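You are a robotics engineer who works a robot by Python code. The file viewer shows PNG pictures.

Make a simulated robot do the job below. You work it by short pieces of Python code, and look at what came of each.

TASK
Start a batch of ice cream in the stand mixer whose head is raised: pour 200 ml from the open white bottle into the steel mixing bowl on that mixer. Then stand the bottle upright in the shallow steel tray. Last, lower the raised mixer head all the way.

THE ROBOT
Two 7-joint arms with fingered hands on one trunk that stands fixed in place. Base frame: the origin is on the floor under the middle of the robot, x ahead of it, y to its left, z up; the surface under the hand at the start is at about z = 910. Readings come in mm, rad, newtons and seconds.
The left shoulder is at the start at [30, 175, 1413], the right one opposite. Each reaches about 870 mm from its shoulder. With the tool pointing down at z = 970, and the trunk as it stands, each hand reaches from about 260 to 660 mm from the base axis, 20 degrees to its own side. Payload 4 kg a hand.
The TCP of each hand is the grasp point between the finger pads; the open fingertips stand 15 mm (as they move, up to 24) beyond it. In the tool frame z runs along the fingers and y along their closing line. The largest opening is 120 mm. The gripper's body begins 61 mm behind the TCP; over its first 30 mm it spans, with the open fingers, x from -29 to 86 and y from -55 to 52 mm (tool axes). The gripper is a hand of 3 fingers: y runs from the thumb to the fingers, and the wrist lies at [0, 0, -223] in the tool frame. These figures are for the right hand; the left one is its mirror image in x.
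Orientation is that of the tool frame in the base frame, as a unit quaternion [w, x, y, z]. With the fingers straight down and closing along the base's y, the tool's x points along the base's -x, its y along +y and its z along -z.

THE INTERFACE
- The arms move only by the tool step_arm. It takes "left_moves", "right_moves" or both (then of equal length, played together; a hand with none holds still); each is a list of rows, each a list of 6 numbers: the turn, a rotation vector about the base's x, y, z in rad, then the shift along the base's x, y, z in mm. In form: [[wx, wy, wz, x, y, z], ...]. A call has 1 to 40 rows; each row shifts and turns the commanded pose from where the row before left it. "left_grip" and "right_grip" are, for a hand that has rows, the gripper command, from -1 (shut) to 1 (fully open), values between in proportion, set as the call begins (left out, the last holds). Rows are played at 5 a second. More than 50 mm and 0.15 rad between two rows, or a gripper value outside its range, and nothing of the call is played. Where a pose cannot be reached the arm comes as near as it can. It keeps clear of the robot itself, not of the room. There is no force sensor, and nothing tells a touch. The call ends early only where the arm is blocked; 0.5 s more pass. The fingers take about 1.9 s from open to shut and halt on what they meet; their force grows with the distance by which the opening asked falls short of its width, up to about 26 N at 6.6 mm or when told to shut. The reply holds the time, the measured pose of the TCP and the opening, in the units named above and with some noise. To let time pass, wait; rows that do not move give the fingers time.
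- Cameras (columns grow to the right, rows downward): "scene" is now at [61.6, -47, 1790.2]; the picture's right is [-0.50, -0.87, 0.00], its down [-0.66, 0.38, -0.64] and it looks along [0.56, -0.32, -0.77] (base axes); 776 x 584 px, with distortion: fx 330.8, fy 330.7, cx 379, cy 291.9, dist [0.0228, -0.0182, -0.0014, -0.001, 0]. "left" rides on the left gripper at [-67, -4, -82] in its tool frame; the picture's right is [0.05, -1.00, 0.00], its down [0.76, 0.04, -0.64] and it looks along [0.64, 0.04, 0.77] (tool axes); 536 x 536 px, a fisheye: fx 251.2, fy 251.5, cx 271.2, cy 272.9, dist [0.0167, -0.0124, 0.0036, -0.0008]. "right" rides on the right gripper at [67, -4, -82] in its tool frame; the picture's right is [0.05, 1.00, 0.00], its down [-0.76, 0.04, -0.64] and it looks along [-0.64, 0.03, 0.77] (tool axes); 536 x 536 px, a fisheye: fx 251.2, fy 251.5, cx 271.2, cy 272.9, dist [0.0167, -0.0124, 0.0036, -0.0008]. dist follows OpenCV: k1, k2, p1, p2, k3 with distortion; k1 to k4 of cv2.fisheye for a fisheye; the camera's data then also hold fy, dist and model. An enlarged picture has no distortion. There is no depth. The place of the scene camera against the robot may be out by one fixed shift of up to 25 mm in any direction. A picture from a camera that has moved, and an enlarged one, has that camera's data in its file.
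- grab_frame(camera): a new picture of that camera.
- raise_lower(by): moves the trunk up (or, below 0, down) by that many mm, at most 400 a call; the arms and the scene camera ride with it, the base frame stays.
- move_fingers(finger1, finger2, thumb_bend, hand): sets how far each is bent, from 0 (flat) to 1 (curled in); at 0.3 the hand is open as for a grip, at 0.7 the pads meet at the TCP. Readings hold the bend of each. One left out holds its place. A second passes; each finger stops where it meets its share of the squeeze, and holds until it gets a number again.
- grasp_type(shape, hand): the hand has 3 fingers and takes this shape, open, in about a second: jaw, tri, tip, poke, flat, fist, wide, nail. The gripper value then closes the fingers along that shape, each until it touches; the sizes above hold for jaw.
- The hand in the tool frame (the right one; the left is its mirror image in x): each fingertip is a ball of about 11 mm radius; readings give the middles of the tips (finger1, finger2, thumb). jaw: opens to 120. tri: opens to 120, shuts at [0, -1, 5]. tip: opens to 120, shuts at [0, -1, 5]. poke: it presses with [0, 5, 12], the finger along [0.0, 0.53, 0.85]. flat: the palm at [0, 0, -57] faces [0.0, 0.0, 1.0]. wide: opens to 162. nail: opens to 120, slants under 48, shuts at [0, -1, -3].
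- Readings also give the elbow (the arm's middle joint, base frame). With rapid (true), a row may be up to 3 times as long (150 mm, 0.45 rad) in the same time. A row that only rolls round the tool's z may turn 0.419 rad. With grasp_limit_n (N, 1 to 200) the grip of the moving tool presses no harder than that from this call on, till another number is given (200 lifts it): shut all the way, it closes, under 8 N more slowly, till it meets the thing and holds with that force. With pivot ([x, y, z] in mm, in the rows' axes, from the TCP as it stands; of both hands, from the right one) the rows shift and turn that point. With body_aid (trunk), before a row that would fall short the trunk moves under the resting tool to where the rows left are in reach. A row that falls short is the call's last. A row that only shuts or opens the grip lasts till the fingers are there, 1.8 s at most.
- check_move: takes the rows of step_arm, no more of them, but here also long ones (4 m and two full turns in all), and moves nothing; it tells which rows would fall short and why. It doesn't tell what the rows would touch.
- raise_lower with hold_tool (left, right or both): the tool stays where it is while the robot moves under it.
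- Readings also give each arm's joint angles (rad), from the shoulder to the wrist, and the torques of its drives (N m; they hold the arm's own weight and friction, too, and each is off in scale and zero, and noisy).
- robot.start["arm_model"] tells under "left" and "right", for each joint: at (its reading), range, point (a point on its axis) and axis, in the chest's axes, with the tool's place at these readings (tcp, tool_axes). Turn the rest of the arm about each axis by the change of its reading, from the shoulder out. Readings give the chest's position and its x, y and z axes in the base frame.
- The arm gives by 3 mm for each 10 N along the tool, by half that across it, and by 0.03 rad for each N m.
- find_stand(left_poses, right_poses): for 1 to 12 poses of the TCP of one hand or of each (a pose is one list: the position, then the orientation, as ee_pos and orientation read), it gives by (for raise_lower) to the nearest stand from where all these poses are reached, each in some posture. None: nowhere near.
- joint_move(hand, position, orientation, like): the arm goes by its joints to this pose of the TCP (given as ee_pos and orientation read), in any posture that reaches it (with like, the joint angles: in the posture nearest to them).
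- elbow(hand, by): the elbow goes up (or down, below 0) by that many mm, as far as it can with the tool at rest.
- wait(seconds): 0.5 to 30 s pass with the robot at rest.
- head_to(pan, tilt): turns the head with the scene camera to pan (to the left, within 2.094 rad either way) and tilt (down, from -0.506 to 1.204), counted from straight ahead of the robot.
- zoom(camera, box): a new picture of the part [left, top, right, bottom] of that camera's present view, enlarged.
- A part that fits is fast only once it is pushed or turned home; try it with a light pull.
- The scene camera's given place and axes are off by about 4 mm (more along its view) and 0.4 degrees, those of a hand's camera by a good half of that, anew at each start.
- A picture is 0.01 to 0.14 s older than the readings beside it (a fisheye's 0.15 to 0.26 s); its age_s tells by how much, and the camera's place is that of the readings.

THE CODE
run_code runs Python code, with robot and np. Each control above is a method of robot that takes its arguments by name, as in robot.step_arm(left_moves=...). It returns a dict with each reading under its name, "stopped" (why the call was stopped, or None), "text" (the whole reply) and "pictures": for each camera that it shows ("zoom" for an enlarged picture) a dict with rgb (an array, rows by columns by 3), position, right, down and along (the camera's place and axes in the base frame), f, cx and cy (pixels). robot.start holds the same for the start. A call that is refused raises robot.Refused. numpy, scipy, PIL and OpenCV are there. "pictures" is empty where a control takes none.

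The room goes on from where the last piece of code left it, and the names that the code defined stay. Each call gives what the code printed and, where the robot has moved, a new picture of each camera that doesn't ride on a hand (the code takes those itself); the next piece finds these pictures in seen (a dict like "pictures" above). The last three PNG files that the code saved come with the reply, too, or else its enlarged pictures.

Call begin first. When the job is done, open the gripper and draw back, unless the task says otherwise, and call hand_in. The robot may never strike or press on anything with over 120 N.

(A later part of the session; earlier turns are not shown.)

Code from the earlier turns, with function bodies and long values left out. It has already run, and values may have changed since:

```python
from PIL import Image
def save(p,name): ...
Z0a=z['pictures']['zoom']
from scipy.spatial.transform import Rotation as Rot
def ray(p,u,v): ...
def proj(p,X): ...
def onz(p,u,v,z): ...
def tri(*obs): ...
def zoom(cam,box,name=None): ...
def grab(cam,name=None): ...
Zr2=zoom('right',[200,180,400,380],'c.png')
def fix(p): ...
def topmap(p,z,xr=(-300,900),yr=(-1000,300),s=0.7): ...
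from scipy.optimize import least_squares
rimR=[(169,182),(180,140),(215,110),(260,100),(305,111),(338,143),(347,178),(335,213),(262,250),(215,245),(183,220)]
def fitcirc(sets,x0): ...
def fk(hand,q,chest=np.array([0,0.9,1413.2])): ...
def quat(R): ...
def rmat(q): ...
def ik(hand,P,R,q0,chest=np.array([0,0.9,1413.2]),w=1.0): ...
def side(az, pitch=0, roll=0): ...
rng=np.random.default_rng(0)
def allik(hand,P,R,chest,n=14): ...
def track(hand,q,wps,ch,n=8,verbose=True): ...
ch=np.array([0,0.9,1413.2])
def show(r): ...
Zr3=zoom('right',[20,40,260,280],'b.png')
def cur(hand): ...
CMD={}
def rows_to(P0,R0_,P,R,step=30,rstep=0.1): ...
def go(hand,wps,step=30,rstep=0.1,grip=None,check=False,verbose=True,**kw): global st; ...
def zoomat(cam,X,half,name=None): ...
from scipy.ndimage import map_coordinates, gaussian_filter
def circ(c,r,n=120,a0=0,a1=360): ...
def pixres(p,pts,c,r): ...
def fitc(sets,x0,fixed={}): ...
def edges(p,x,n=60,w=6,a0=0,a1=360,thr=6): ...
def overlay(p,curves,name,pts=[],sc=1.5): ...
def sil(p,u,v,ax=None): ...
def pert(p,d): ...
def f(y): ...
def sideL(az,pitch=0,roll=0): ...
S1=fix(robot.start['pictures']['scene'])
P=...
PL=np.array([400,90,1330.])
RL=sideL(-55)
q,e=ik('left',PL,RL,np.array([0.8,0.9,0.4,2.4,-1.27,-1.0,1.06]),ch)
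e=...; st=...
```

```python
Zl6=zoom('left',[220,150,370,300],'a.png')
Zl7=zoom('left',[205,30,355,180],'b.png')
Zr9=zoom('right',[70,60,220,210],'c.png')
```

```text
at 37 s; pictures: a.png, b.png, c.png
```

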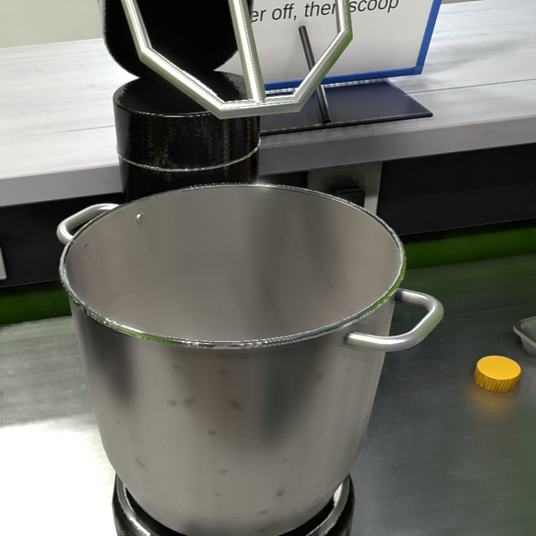

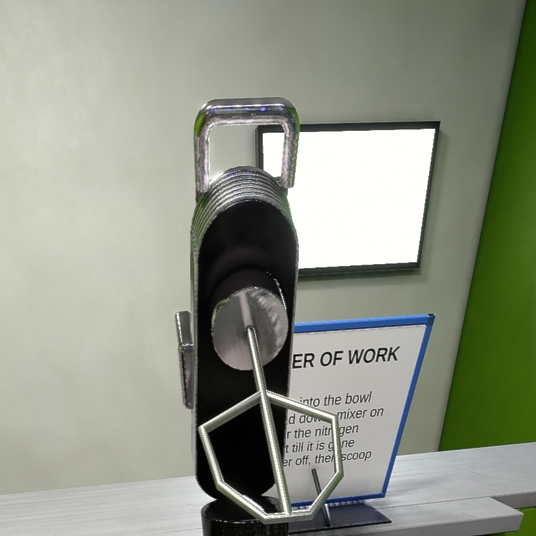

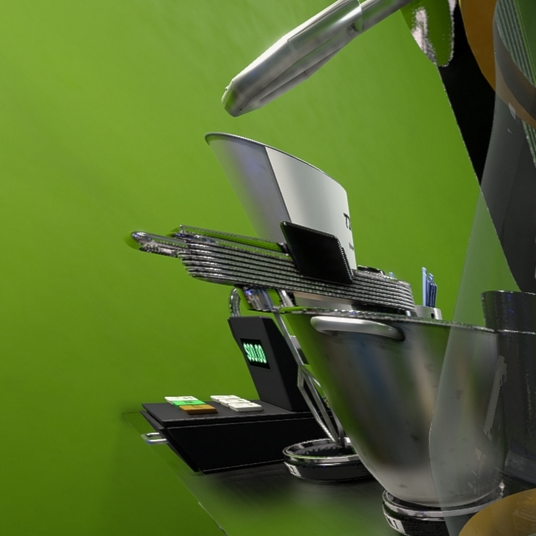

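```python
rim6=[(62,268),(75,236),(120,206),(180,189),(240,185),(310,192),(370,216),(403,255),(395,290),(350,321),(280,341),(210,345),(140,335),(85,305)]
rim3=[(223,445),(250,426),(300,414),(350,411),(385,417),(394,430),(370,448),(320,460),(270,463),(235,457)]
BW,res=fitc([(Zl6,rim6),(Zr3,rim3),(Zr2,rimR)],[608,-245,1144,112]);print(BW,res.round(1))
print('bowl handle',tri((Zl6,425,330),(Zr3,262,480),(Zr2,277,77)))
print('beater tip',tri((Zl7,288,516),(Zr3,186,347),(Zr2,337,206)))
print('beater tip',tri((Zl6,258,108),(Zr9,229,103)))
print('beater right',tri((Zl7,341,480),(Zr2,288,200)),tri((Zl7,337,420),(Zr2,243,243)))
print('shaft top',tri((Zl7,250,328),(Zr3,322,230),(Zr2,203,362)))
print('loop',tri((Zl7,246,105),(fix(Z0a),272,47)))
print('column top',fitc([(Zl6,[(114,98),(140,82),(225,73),(150,112),(200,114)]),(Zr3,[(385,387),(410,381),(448,388),(415,394)]),(Zr2,[(99,275),(115,252),(150,250),(185,275),(170,305),(130,308)])],[740,-380,1200,50]))
```

```text
[ 602.938 -243.803 1160.538  109.184] [-0.1  1.1  1.   0.5 -1.  -1.5 -3.7 -3.   0.4 -0.1  0.3  0.5  1.  -2.5  4.5  6.9  6.5  6.3  6.7  3.8 -2.  -4.5 -5.8 -6.5  1.5  6.5  7.6  5.5  1.7
 -2.  -1.3 -0.2 -3.2 -1.5 -1.6]
bowl handle (array([ 467.5, -237.9, 1152.2]), [4.6, 6.1, 5.1])
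beater tip (array([ 547.6, -184.6, 1278.6]), [3.4, 6.4, 4.1])
beater tip (array([ 547.9, -181.2, 1274.1]), [0.8, 0.8])
beater right (array([ 530. , -237.8, 1290.9]), [0.2, 0.2]) (array([ 558.3, -281.7, 1325.8]), [0.0, 0.0])
shaft top (array([ 666.9, -319.5, 1393. ]), [4.8, 11.0, 8.3])
loop (array([ 653.7, -298.3, 1513. ]), [0.8, 0.8])
column top (array([ 730.09 , -383.773, 1205.567,   57.088]), array([ 2.265, -2.947, -1.354, -1.611, -0.113,  2.205,  4.199,  5.379, -4.289, -0.004,  2.374, -0.628, -0.028, -0.686, -2.248]))
at 37 s; pictures: none, as the robot has not moved
```

```python
def smooth_rows(P0,R0_,P,R,n):
    dr=Rot.from_matrix(R@R0_.T).as_rotvec(); dp=np.array(P,float)-P0
    s=(1-np.cos(np.pi*np.linspace(0,1,n+1)))/2
    return [[float(v) for v in np.r_[dr,dp]*d] for d in np.diff(s)]
def gos(hand,P,R=None,n=15,**kw):
    global st
    P0,R0_=CMD[hand]; R=R0_ if R is None else R; P=np.array(P,float)
    st=robot.step_arm(**{hand+'_moves':smooth_rows(P0,R0_,P,R,n)},**kw); CMD[hand]=(P,R)
    p,Rm=cur(hand)
    if st['stopped']: print('STOPPED',st['stopped']); print(st['text']); CMD[hand]=(p,Rm)
    print(hand,p,'err',(p-P).round(1),Rot.from_matrix(Rm@R.T).as_rotvec().round(3),'w',st[hand+'_gripper_width'],'q',st[hand+'_joint angles'],'elb',st[hand+'_elbow'],'t',st['clock'])
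go('right',[([450,-410,1220],side(-25))],check=True)
gos('right',[450,-410,1220],side(-25),n=22)
st=robot.wait(seconds=2)
L3=grab('left','a.png')
Zl8=zoomat('left',[435,-402,1235],40,'b.png')
```

```text
11 every row is in reach
right fingertips at the last pose, as now bent (base frame): [[437.0, -447.0, 1235.0], [437.0, -447.0, 1205.0], [469.0, -375.0, 1219.0]]
right [ 451.4 -411.2 1219.1] err [ 1.4 -1.2 -0.9] [-0.001 -0.003 -0.003] w 57.0 q [1.424, 1.138, 0.712, 2.316, -0.62, -1.485, 0.632] elb [100.2, -503.1, 1414.1] t 42.0
at 44 s; pictures: scene, a.png, b.png
```

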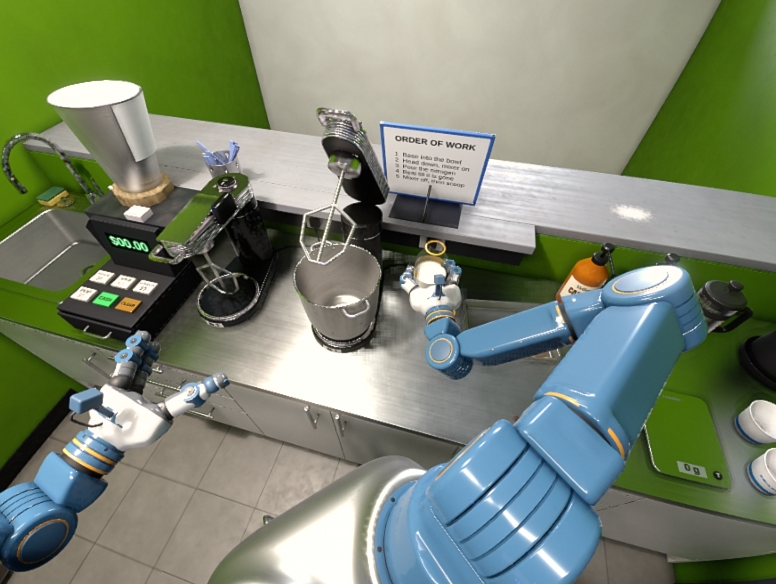

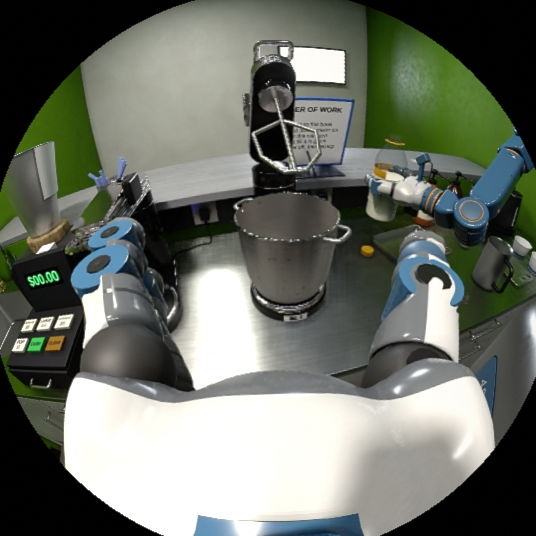

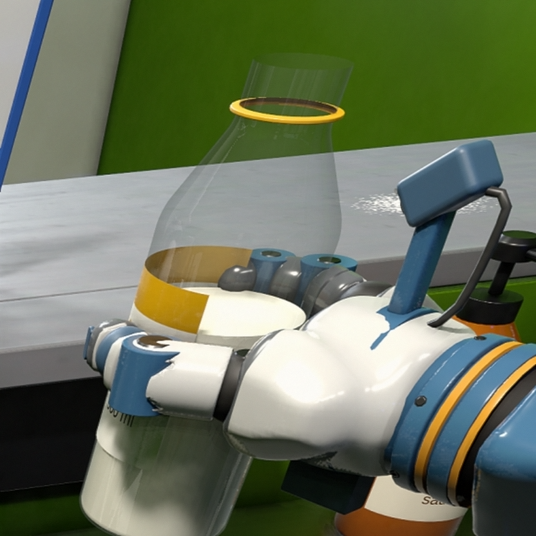

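```python
Zl8=zoomat('left',[435,-402,1230],52,'a.png')
Zs8=zoom('scene',[385,225,485,300],'b.png')
Z10=zoom('right',[140,150,400,410],'c.png'); st10=st
R10=grab('right')
```

```text
at 44 s; pictures: a.png, b.png, c.png
```

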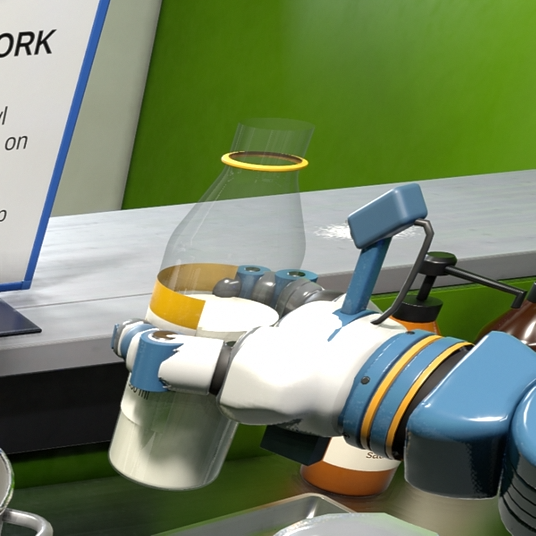

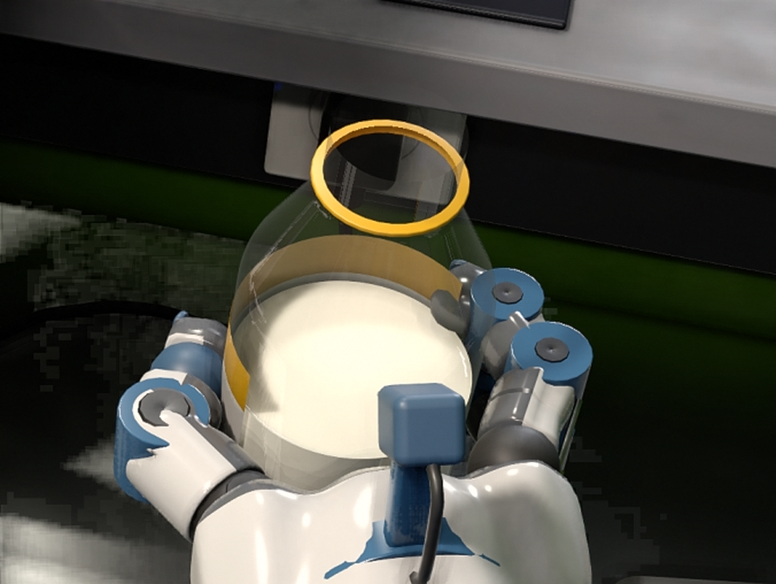

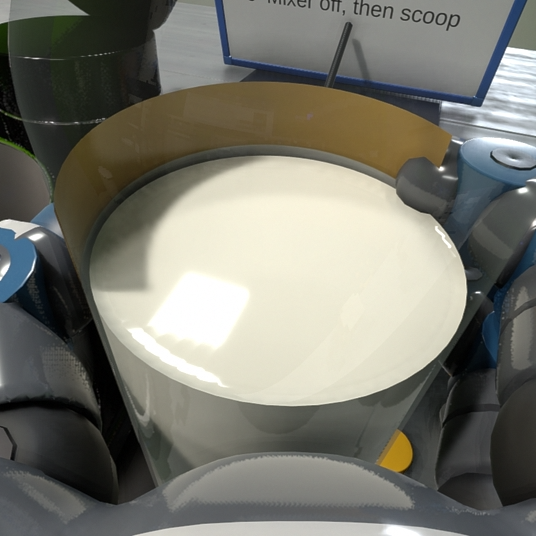

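```python
def circ3(c,ax,r,n=720):
    ax=ax/np.linalg.norm(ax); e1=np.cross(ax,[0.3,0.5,0.1]); e1/=np.linalg.norm(e1); e2=np.cross(ax,e1); a=np.linspace(0,2*np.pi,n,endpoint=False)
    return c+r*(np.cos(a)[:,None]*e1+np.sin(a)[:,None]*e2)
def cres(p,pts,C):
    uv=proj(p,C); n=len(uv); out=[]
    for q in pts:
        d=uv-np.array(q); i=np.nanargmin((d**2).sum(1)); t=uv[(i+1)%n]-uv[i-1]; t/=np.linalg.norm(t); out.append(d[i,0]*t[1]-d[i,1]*t[0])
    return np.array(out)
def tool_of(p):
    # tool pose implied by the right camera's data
    Rc=np.stack([p['right'],p['down'],p['along']],1); R=Rc@CAMR.T
    return np.array(p['position'])-R@CAMP,R
p_,R_=np.array(st10['right_ee_pos']),rmat(st10['right_orientation'])
CAMR=R_.T@np.stack([Z10['right'],Z10['down'],Z10['along']],1); CAMP=np.array([67,-4,-82.]); print(CAMR.T,R_.T@(Z10['position']-p_))
def bpose(y,P,R):
    c=P+R@np.array(y[:3]); ax=R@np.array([1,y[3],y[4]]); return c,ax/np.linalg.norm(ax)
lab10=[(55,195),(70,150),(110,118),(180,93),(270,82),(350,92),(410,112),(448,133)]
liq10=[(90,270),(105,225),(150,185),(210,162),(270,155),(340,163),(385,180),(455,245),(467,285),(450,340),(400,382),(340,402),(280,405),(210,393),(140,355),(100,310)]
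ringL=[(221,159),(240,152.5),(265,151),(290,154),(309,164),(295,170),(265,171),(235,167)]
botL=[(110,460),(130,480),(170,490),(200,487),(216,478)]
ringS=[(310,172),(335,133),(390,120),(445,138),(470,182),(450,220),(395,236),(340,220)]
def f(y):
    c,ax=bpose(y,p_,R_)
    r=[cres(Z10,lab10,circ3(c+ax*34.4,ax,35.6))]
    lc=c+ax*y[5]
    r.append(cres(Z10,liq10,circ3(lc,np.array([0,0,1.]),34.7)))
    pl=pert(Zl8,np.r_[y[6:9],0,0,0]); 
    r.append(cres(pl,ringL,circ3(c+ax*95,ax,21)))
    r.append(cres(pl,botL,circ3(c+ax*y[9],ax,33))*.5)
    r.append(y[6:9]/4)
    return np.concatenate(r)
s=least_squares(f,[0,0,-20,0,0,17,0,0,0,-85],loss='soft_l1');print(s.x,s.fun.round(1))
c,ax=bpose(s.x,p_,R_)
PROF=[(-88,31),(-80,34.5),(-60,35.4),(0,35.4),(34.4,35.6),(54,35.4),(62,32),(75,25.3),(90,17.7),(95,21),(111.5,17.7)]
overlay(pert(Zl8,np.r_[s.x[6:9],0,0,0]),[circ3(c+ax*h,ax,r,80) for h,r in PROF],'a.png')
overlay(Z10,[circ3(c+ax*34.4,ax,35.6,150),circ3(c+ax*s.x[5],np.array([0,0,1.]),34.7,150)],'b.png')
st=robot.wait(seconds=5)
Z11=zoom('right',[140,150,400,410],'c.png')
```

```text
[[ 0.054  0.999  0.001]
 [-0.763  0.042 -0.645]
 [-0.644  0.034  0.764]] [ 67.472  -3.896 -83.121]
[ -1.281   0.574 -18.564   0.004  -0.052  17.8    -3.248  -3.485   1.121 -82.275] [ 2.1  3.9  0.7 -2.3 -0.2 -0.  -0.2 -0.7 -0.  -1.2 -2.  -1.1  0.6  2.8  2.8  0.2 -0.1 -0.7  0.1  0.8  0.1  0.2 -2.1 -0.6  0.1  0.3  1.8  1.7  0.2
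  0.6  1.1  1.1  1.1  0.3 -0.2 -0.5  0.3 -0.8 -0.9  0.3]
at 49 s; pictures: scene, a.png, b.png, c.png
```

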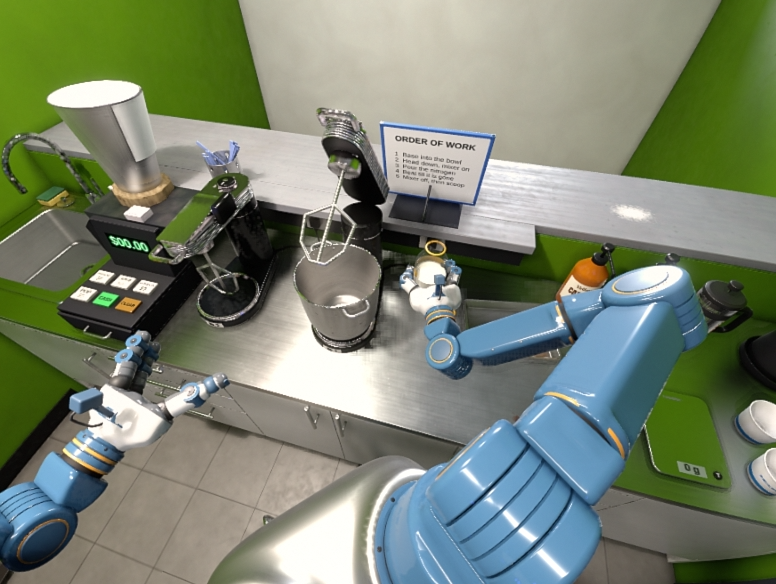

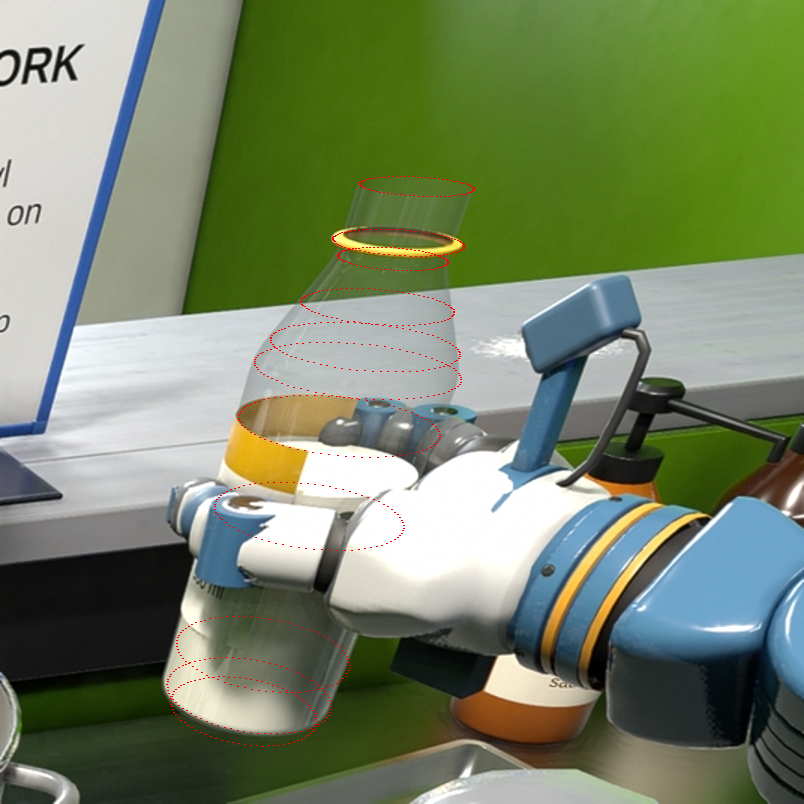

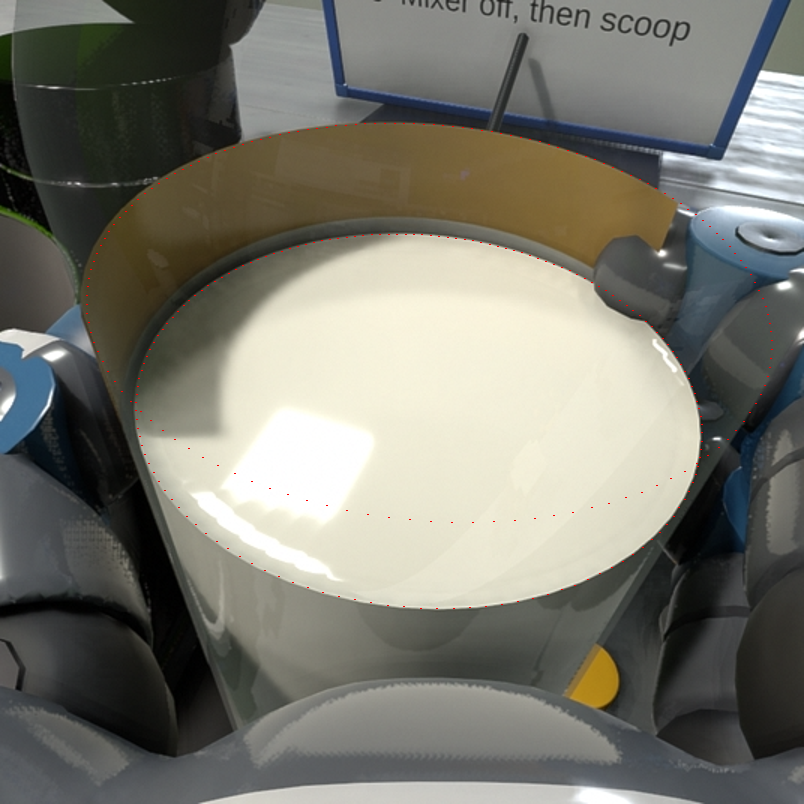

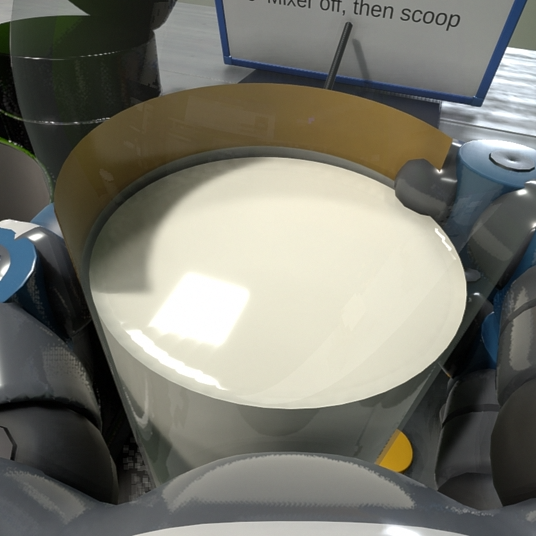

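```python
BY=s.x.copy()
hp=np.array([-84,-72,54,62,75,90,111.5]); rp=np.array([31,34.7,34.7,31.3,24.6,17,17])
hs=np.arange(-84,111.5,0.25)+.125; rs=np.interp(hs,hp,rp)
def vol_below(th,zl):
    # plane: h*cos(th) - x*sin(th) = zl   (x toward the lip)
    t=np.radians(th); x0=(hs*np.cos(t)-zl)/max(np.sin(t),1e-6); u=np.clip(x0/rs,-1,1)
    return (rs**2*(np.arccos(u)-u*np.sqrt(1-u*u))).sum()*.25/1000
def keep(th,head=0):
    t=np.radians(th); zl=max(111.5*np.cos(t)-17*np.sin(t), 90*np.cos(t)-17*np.sin(t))+head
    return vol_below(th,zl)
V0=vol_below(0,17.8); print('V0',V0,'cap',vol_below(0,111))
for th in range(56,94,2): print(th,round(keep(th)),round(V0-keep(th)),'| head 2mm',round(V0-keep(th,2)))
```

```text
V0 380.2276863253861 cap 616.4848376040784
56 577 -197 | head 2mm -203
58 570 -190 | head 2mm -197
60 562 -182 | head 2mm -190
62 553 -173 | head 2mm -182
64 543 -162 | head 2mm -173
66 530 -150 | head 2mm -161
68 516 -135 | head 2mm -148
70 498 -118 | head 2mm -132
72 476 -96 | head 2mm -112
74 448 -68 | head 2mm -86
76 414 -34 | head 2mm -54
78 374 7 | head 2mm -16
80 330 50 | head 2mm 27
82 286 94 | head 2mm 71
84 241 139 | head 2mm 116
86 197 183 | head 2mm 161
88 154 226 | head 2mm 204
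90 114 266 | head 2mm 246
92 84 296 | head 2mm 277
at 49 s; pictures: none, as the robot has not moved
```

```python
BC=np.array([603,-244.]); RIMZ=1160
AZ=-25; dpour=np.array([-np.sin(np.radians(AZ)),np.cos(np.radians(AZ)),0])
LIP=np.array([110,-16.5,-24.4])
def boxpts(lo,hi,n=7):
    g=np.stack(np.meshgrid(*[np.linspace(a,b,n) for a,b in zip(lo,hi)]),-1).reshape(-1,3); return g
def sph(c,r):
    v=rng.normal(size=(60,3)); return np.array(c)+r*v/np.linalg.norm(v,axis=1)[:,None]
cb,axb=bpose(BY,np.zeros(3),np.eye(3))
hh=np.linspace(-88,111.5,40)
PARTS={'bottle':np.vstack([circ3(cb+axb*h,axb,np.interp(h,[p[0] for p in PROF],[p[1] for p in PROF]),30) for h in hh]),
'palm':boxpts([-32,-55,-130],[32,54,-55]),'thumb':np.vstack([sph((0,-41,3),13),sph((0,-52,-15),15),sph((0,-62,-30),19),sph((0,-52,-55),17)]),
'fingers':boxpts([-32,30,-60],[32,72,17]),'cam':boxpts([50,-22,-125],[90,14,-72]),'wrist':np.vstack([circ3(np.array([0,0,z]),np.array([0,0,1.]),45,20) for z in range(-270,-120,20)])}
def segs(pl,n=15): return np.vstack([np.linspace(a,b,n) for a,b in zip(pl[:-1],pl[1:])])
vv=np.array([.74,.67,0])
bt=np.array([548,-183,1275.]); 
BEAT=segs(np.array([bt,bt-vv*22,[530,-238,1291],[558,-282,1326],[617,-262,1345],[667,-320,1393],bt]))
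BH=segs(np.array([[497,-268,1150],[468,-262,1152],[468,-215,1152],[497,-210,1150]]))
def clear(P,R):
    out={}
    for k,pts in PARTS.items():
        X=pts@R.T+P; rr=np.hypot(*(X[:,:2]-BC).T)
        db=np.hypot(np.maximum(rr-112,0),np.maximum(X[:,2]-RIMZ-2,0)).min()
        dh=np.linalg.norm(X[:,None]-BH[None],axis=2).min()-5
        dbe=np.linalg.norm(X[:,None]-BEAT[None],axis=2).min()-5
        dc=np.hypot(np.maximum(np.hypot(X[:,0]-730,X[:,1]+384)-58,0),0).min()
        for n,d in(('bowl',db),('hand',dh),('beat',dbe),('col',dc)):
            if n not in out or d<out[n][0]: out[n]=(round(d),k)
    return out
TH=[0,20,40,60,70,76,82,95]
SS=[-190,-150,-105,-62,-44,-36,-35,-35]
HH=[150,140,120,90,76,68,62,55]
def pourpose(th):
    R=side(AZ,0,th); lip=np.r_[BC,RIMZ]+dpour*np.interp(th,TH,SS)+[0,0,np.interp(th,TH,HH)]
    return lip-R@LIP,R
for th in [0,10,20,30,40,50,60,70,76,82,88,92]:
    P,R=pourpose(th); print(th,P.round(),clear(P,R))
go('right',[pourpose(t) for t in (0,20,40,60,76,90)],check=True)
```

```text
0 [ 538. -441. 1200.] {'bowl': (31, 'thumb'), 'hand': (75, 'palm'), 'beat': (130, 'palm'), 'col': (103, 'thumb')}
10 [ 538. -440. 1200.] {'bowl': (23, 'thumb'), 'hand': (79, 'palm'), 'beat': (115, 'bottle'), 'col': (102, 'thumb')}
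20 [ 539. -438. 1202.] {'bowl': (19, 'thumb'), 'hand': (80, 'palm'), 'beat': (97, 'bottle'), 'col': (102, 'thumb')}
30 [ 542. -433. 1203.] {'bowl': (15, 'thumb'), 'hand': (73, 'palm'), 'beat': (80, 'bottle'), 'col': (100, 'thumb')}
40 [ 546. -425. 1206.] {'bowl': (13, 'thumb'), 'hand': (64, 'palm'), 'beat': (67, 'bottle'), 'col': (98, 'bottle')}
50 [ 550. -416. 1207.] {'bowl': (9, 'thumb'), 'hand': (52, 'palm'), 'beat': (59, 'bottle'), 'col': (91, 'bottle')}
60 [ 555. -404. 1209.] {'bowl': (4, 'thumb'), 'hand': (41, 'palm'), 'beat': (51, 'bottle'), 'col': (85, 'bottle')}
70 [ 560. -393. 1214.] {'bowl': (1, 'thumb'), 'hand': (33, 'palm'), 'beat': (53, 'bottle'), 'col': (81, 'bottle')}
76 [ 563. -387. 1217.] {'bowl': (1, 'thumb'), 'hand': (31, 'palm'), 'beat': (49, 'cam'), 'col': (80, 'bottle')}
82 [ 563. -387. 1223.] {'bowl': (8, 'thumb'), 'hand': (36, 'palm'), 'beat': (49, 'cam'), 'col': (80, 'bottle')}
88 [ 564. -386. 1231.] {'bowl': (14, 'thumb'), 'hand': (42, 'palm'), 'beat': (47, 'cam'), 'col': (79, 'bottle')}
92 [ 564. -385. 1237.] {'bowl': (18, 'thumb'), 'hand': (46, 'palm'), 'beat': (47, 'cam'), 'col': (79, 'bottle')}
22 every row is in reach
right fingertips at the last pose, as now bent (base frame): [[574.0, -374.0, 1271.0], [561.0, -402.0, 1272.0], [566.0, -387.0, 1194.0]]
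at 49 s; pictures: scene
```

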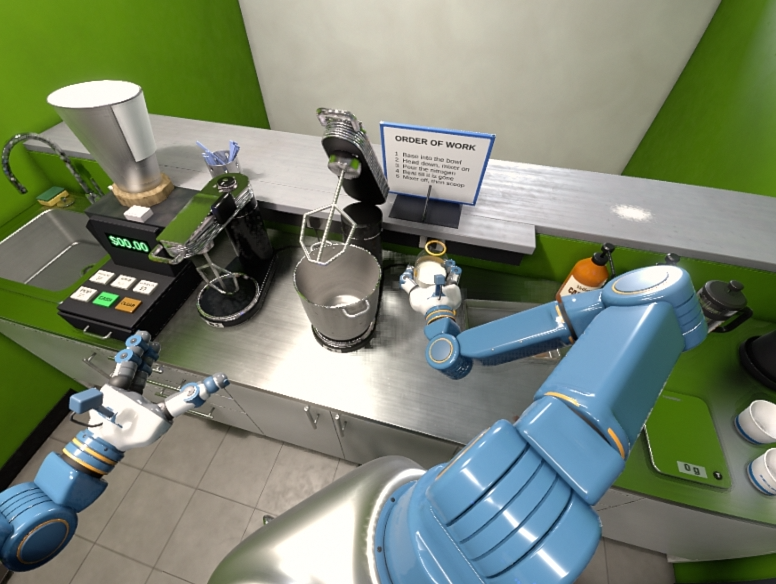

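```python
SS=[-200,-162,-118,-72,-53,-46,-44,-43]
HH=[170,160,138,106,91,82,73,57]
for th in [0,20,40,50,60,70,76,82,88,92]:
    P,R=pourpose(th); print(th,P.round(),clear(P,R))
TILT=0
def tilt_to(th,n):
    global st,TILT
    s=(1-np.cos(np.pi*np.linspace(0,1,n+1)))/2; ths=TILT+(th-TILT)*s
    P0,R0_=CMD['right']; rows=[]
    for t in ths[1:]:
        P,R=pourpose(t); rows.append([float(v) for v in np.r_[Rot.from_matrix(R@R0_.T).as_rotvec(),P-P0]]); P0,R0_=P,R
    st=robot.step_arm(right_moves=rows); CMD['right']=(P0,R0_); TILT=th
    if st['stopped']: print('STOPPED',st['text'])
    p,Rm=cur('right'); print('tilt',th,'meas',meas_tilt(),'err',(p-P0).round(1),'w',st['right_gripper_width'],'q',st['right_joint angles'],'t',st['clock'])
def meas_tilt():
    p,Rm=cur('right'); return round(float(np.degrees(np.arccos((Rm@axb)[2]))),2)
gos('right',*pourpose(0),n=12)
tilt_to(60,25)
st=robot.wait(seconds=1.5)
Zl9=zoom('left',[240,110,400,270],'a.png')
R12=grab('right','b.png')
Zs9=zoom('scene',[280,200,460,335],'c.png')
```

```text
0 [ 534. -451. 1220.] {'bowl': (53, 'thumb'), 'hand': (91, 'palm'), 'beat': (125, 'thumb'), 'col': (108, 'thumb')}
20 [ 534. -449. 1222.] {'bowl': (41, 'thumb'), 'hand': (98, 'palm'), 'beat': (106, 'bottle'), 'col': (109, 'thumb')}
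40 [ 540. -437. 1224.] {'bowl': (29, 'thumb'), 'hand': (85, 'palm'), 'beat': (68, 'bottle'), 'col': (104, 'bottle')}
50 [ 545. -426. 1224.] {'bowl': (24, 'thumb'), 'hand': (71, 'palm'), 'beat': (57, 'bottle'), 'col': (96, 'bottle')}
60 [ 551. -413. 1225.] {'bowl': (18, 'thumb'), 'hand': (58, 'palm'), 'beat': (45, 'bottle'), 'col': (88, 'bottle')}
70 [ 557. -401. 1229.] {'bowl': (12, 'thumb'), 'hand': (50, 'palm'), 'beat': (43, 'bottle'), 'col': (83, 'bottle')}
76 [ 559. -396. 1231.] {'bowl': (13, 'thumb'), 'hand': (47, 'palm'), 'beat': (47, 'bottle'), 'col': (82, 'bottle')}
82 [ 560. -395. 1234.] {'bowl': (17, 'thumb'), 'hand': (49, 'palm'), 'beat': (47, 'cam'), 'col': (81, 'bottle')}
88 [ 560. -394. 1238.] {'bowl': (24, 'thumb'), 'hand': (53, 'palm'), 'beat': (48, 'cam'), 'col': (81, 'bottle')}
92 [ 561. -393. 1241.] {'bowl': (27, 'palm'), 'hand': (55, 'palm'), 'beat': (49, 'cam'), 'col': (81, 'bottle')}
right [ 532.4 -450.  1220. ] err [-1.2  0.5  0. ] [-0.001 -0.003 -0.   ] w 57.0 q [1.318, 1.15, 0.787, 2.03, -0.511, -1.276, 0.693] elb [133.8, -493.0, 1415.8] t 52.1
tilt 60 meas 59.72 err [-1.7  0.5 -0.4] w 56.5 q [0.984, 1.009, 0.496, 2.051, -0.325, -1.452, -0.145] t 57.4
at 59 s; pictures: scene, a.png, b.png, c.png
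```

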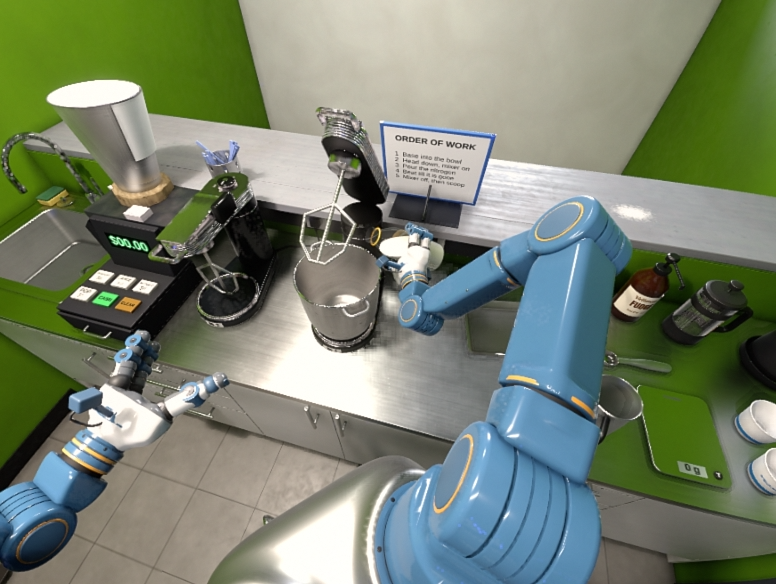

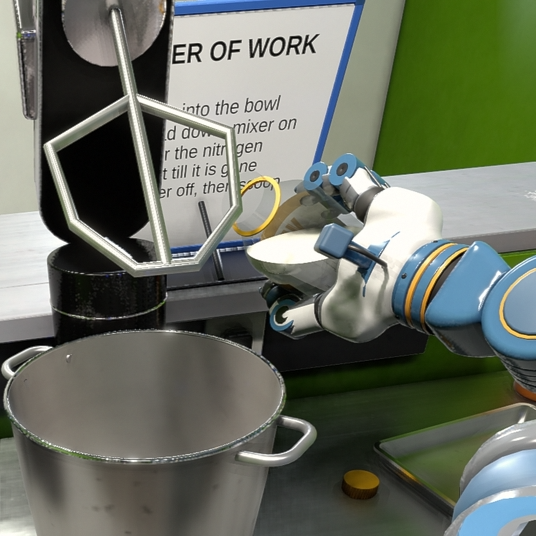

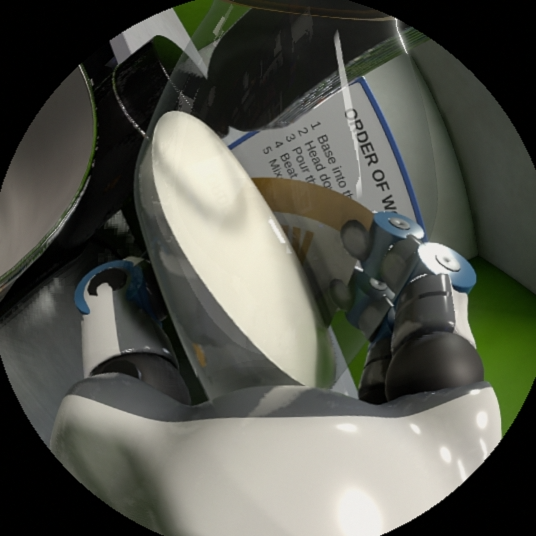

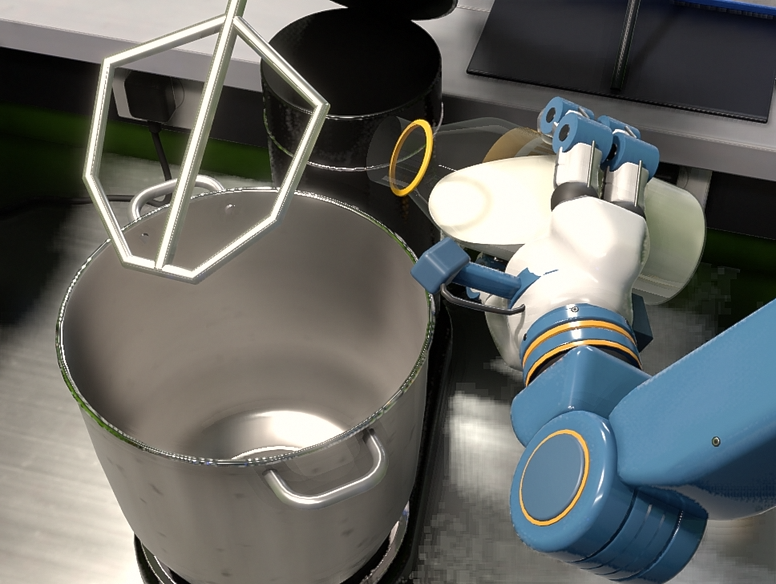

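```python
tilt_to(72,14)
st=robot.wait(seconds=1.5)
Zl10=zoom('left',[250,130,380,260],'a.png')
R13=grab('right','b.png')
Zs10=zoom('scene',[280,200,460,335],'c.png')
p,Rm=cur('right'); c,ax=bpose(BY,p,Rm)
print('ring pred',c+ax*95,proj(Zl10,c+ax*95),proj(fix(Zs10),c+ax*95))
overlay(Zl10,[circ3(c+ax*h,ax,r,60) for h,r in PROF[-2:]]+[circ([*BC,RIMZ],110)],'a.png')
overlay(fix(Zs10),[circ3(c+ax*h,ax,r,60) for h,r in PROF[-2:]]+[circ([*BC,RIMZ],110)],'c.png',sc=1.2)
```

```text
tilt 72 meas 71.7 err [ 0.6  1.  -0. ] w 51.0 q [0.918, 1.014, 0.461, 2.042, -0.288, -1.485, -0.34] t 62.1
ring pred [ 573.889 -308.18  1259.32 ] [[246.244 174.187]] [[361.287 173.82 ]]
at 64 s; pictures: scene, b.png, a.png, c.png
```

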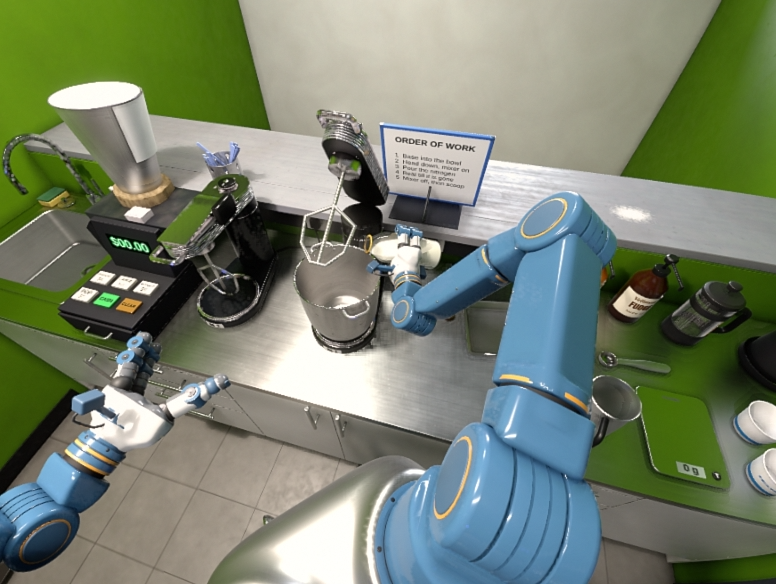

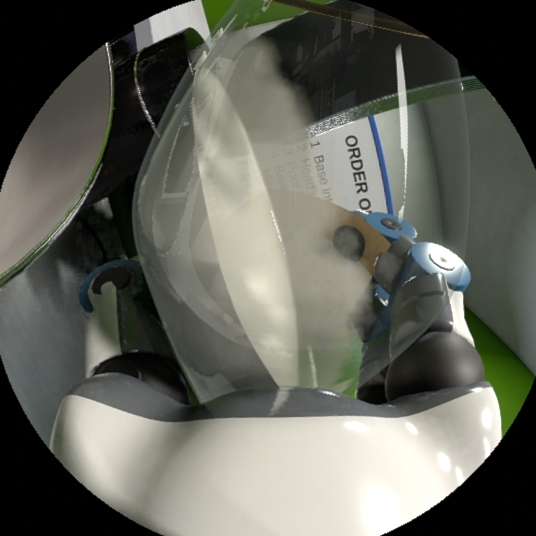

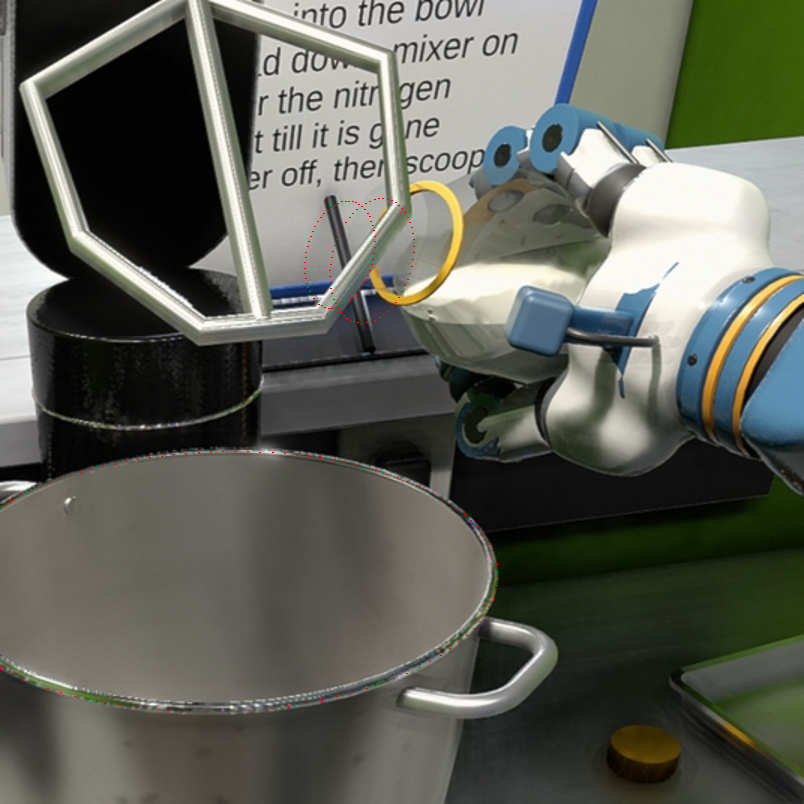

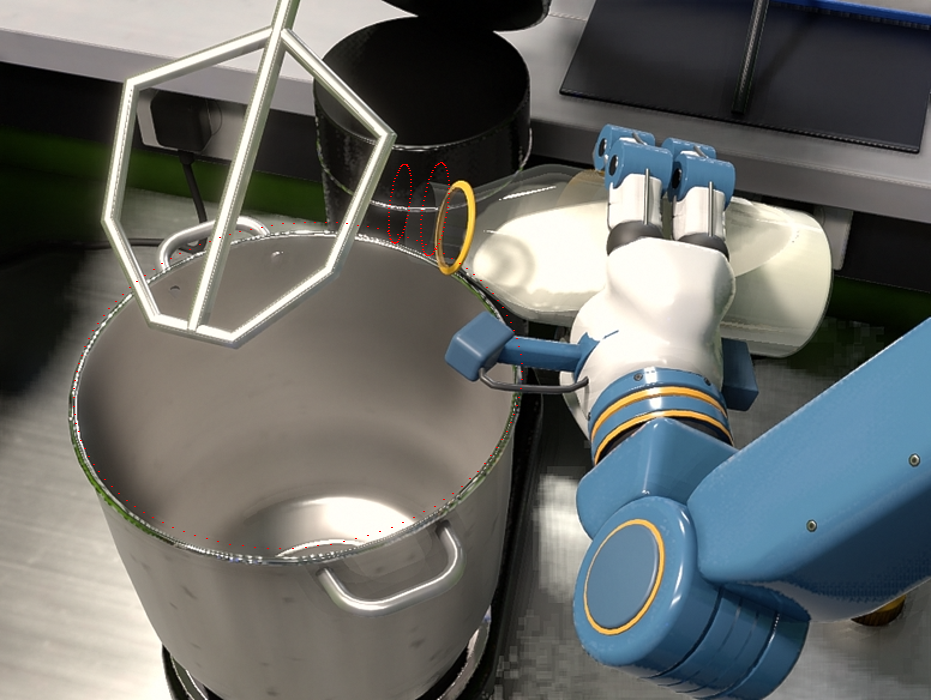

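```python
st=robot.wait(seconds=2); print(st['right_gripper_width'],st['right_fingertips'],st['right_bend'])
R14=grab('right','a.png')
Zl11=zoom('left',[290,140,380,230],'b.png')
Zl12=zoom('left',[240,180,400,340],'c.png')
```

```text
50.6 [[13.7, 32.5, 3.6], [-16.5, 33.6, 4.6], [0.7, -36.4, 1.8]] [0.56, 0.56, 0.53]
at 66 s; pictures: scene, a.png, b.png, c.png
```

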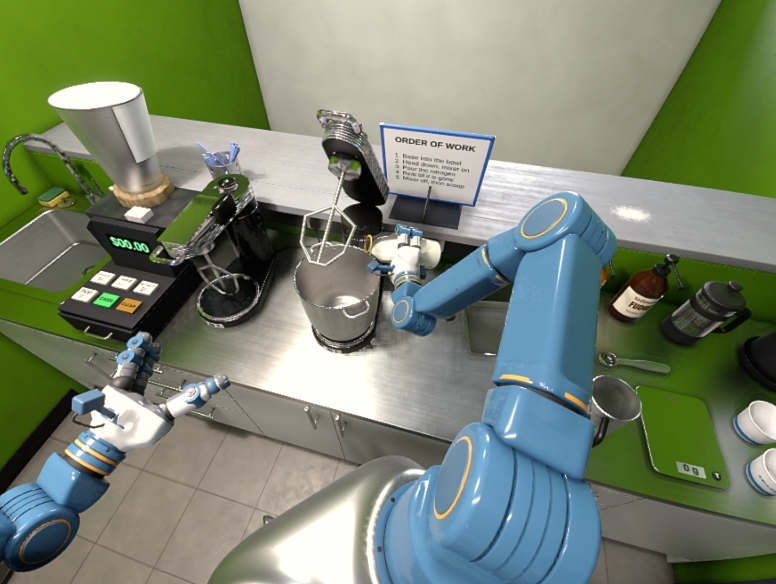

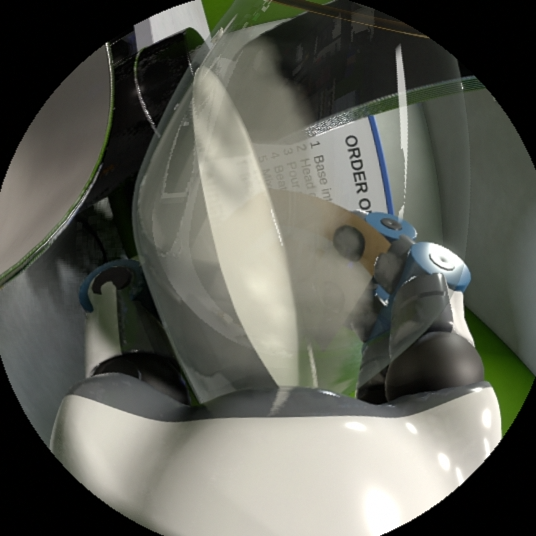

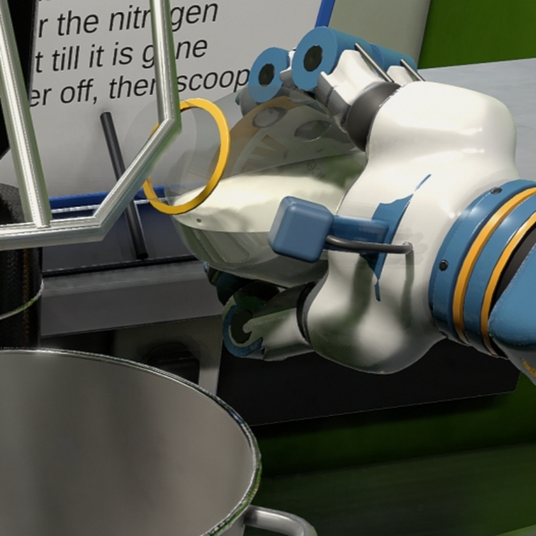

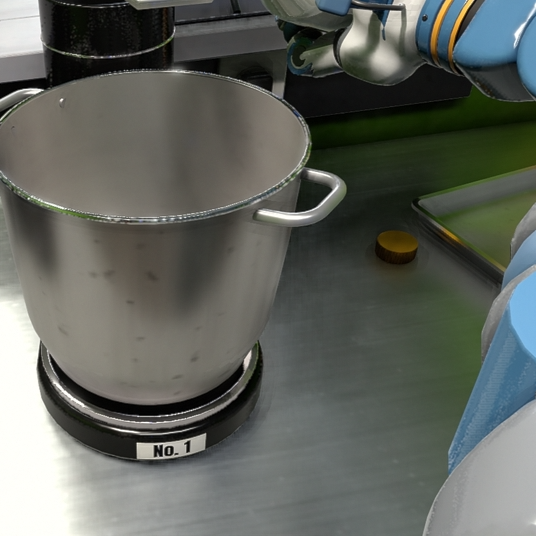

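```python
tilt_to(0,30)
gos('right',[470,-410,1230],side(AZ),n=10)
st=robot.wait(seconds=4); print(st['right_gripper_width'],st['right_fingertips'])
stA=st
ZlA=zoomat('left',[455,-402,1240],52,'a.png')
ZsA=zoom('scene',[380,215,480,290],'b.png')
RA=grab('right','c.png')
ZA=zoom('right',[130,140,410,420])
```

```text
tilt 0 meas 3.1 err [-1.5  1.1  0.4] w 50.6 q [1.319, 1.162, 0.789, 2.025, -0.515, -1.274, 0.684] t 71.8
right [ 470.4 -410.  1229.8] err [ 0.4  0.  -0.2] [-0.004 -0.    -0.001] w 50.2 q [1.395, 1.133, 0.756, 2.285, -0.562, -1.459, 0.616] elb [109.2, -500.2, 1419.6] t 74.3
50.2 [[14.9, 33.0, 3.9], [-16.5, 33.6, 4.6], [-0.1, -34.8, 1.9]]
at 78 s; pictures: scene, a.png, b.png, c.png
```

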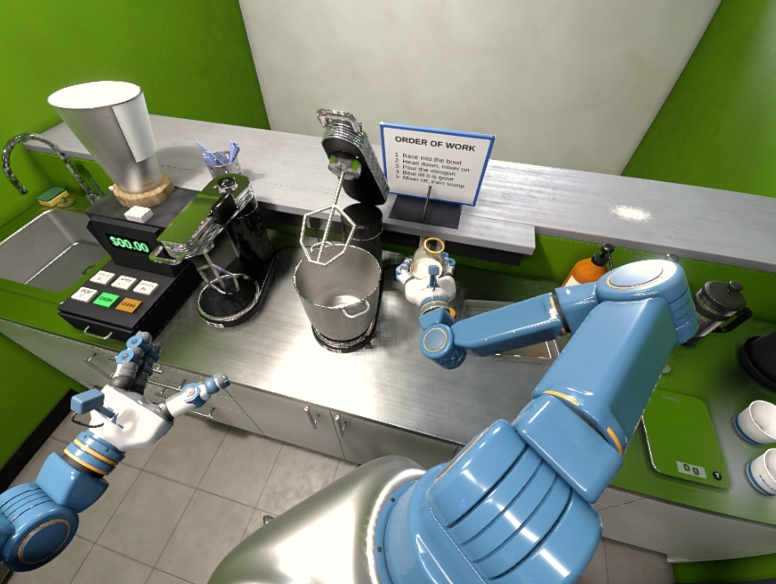

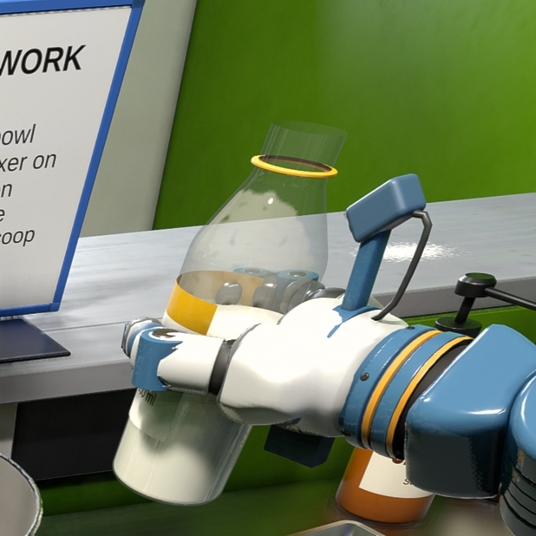

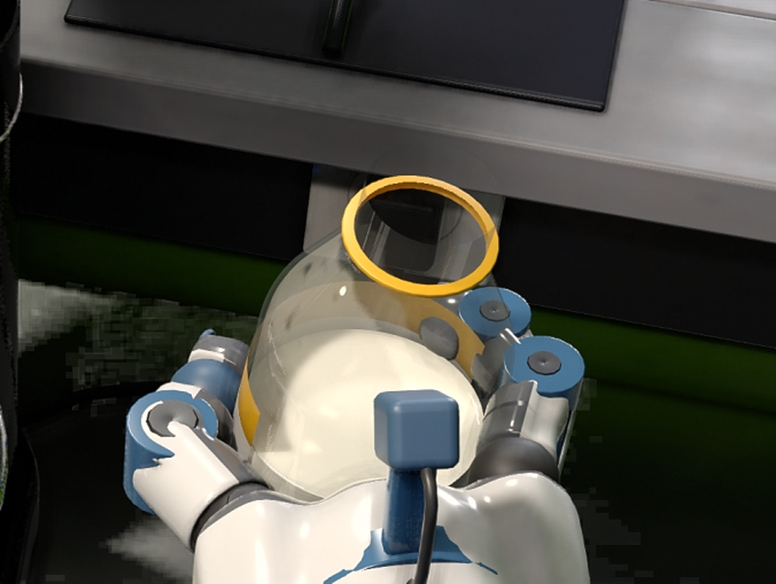

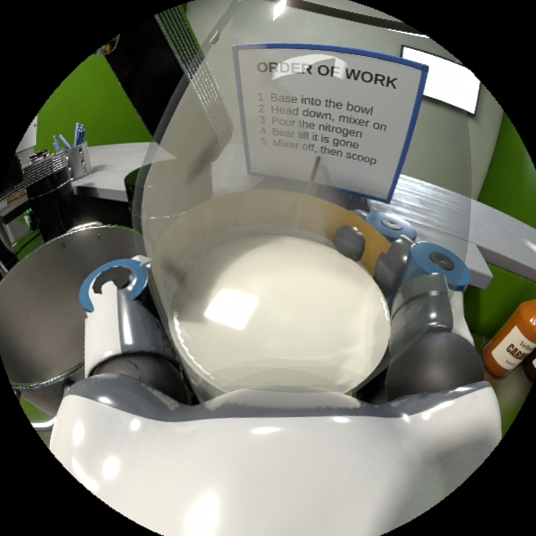

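```python
def enh(p,name,sc=1.5,gain=1.8):
    a=np.asarray(p['rgb']).astype(float); m=gaussian_filter(a,(25,25,0)); b=np.clip((a-m)*gain+m,0,255)
    im=Image.fromarray(b.astype(np.uint8)); im.resize((int(im.width*sc),int(im.height*sc)),Image.BICUBIC).save(name)
enh(ZA,'a.png'); enh(ZlA,'b.png')
```

```text
at 78 s; pictures: a.png, b.png
```

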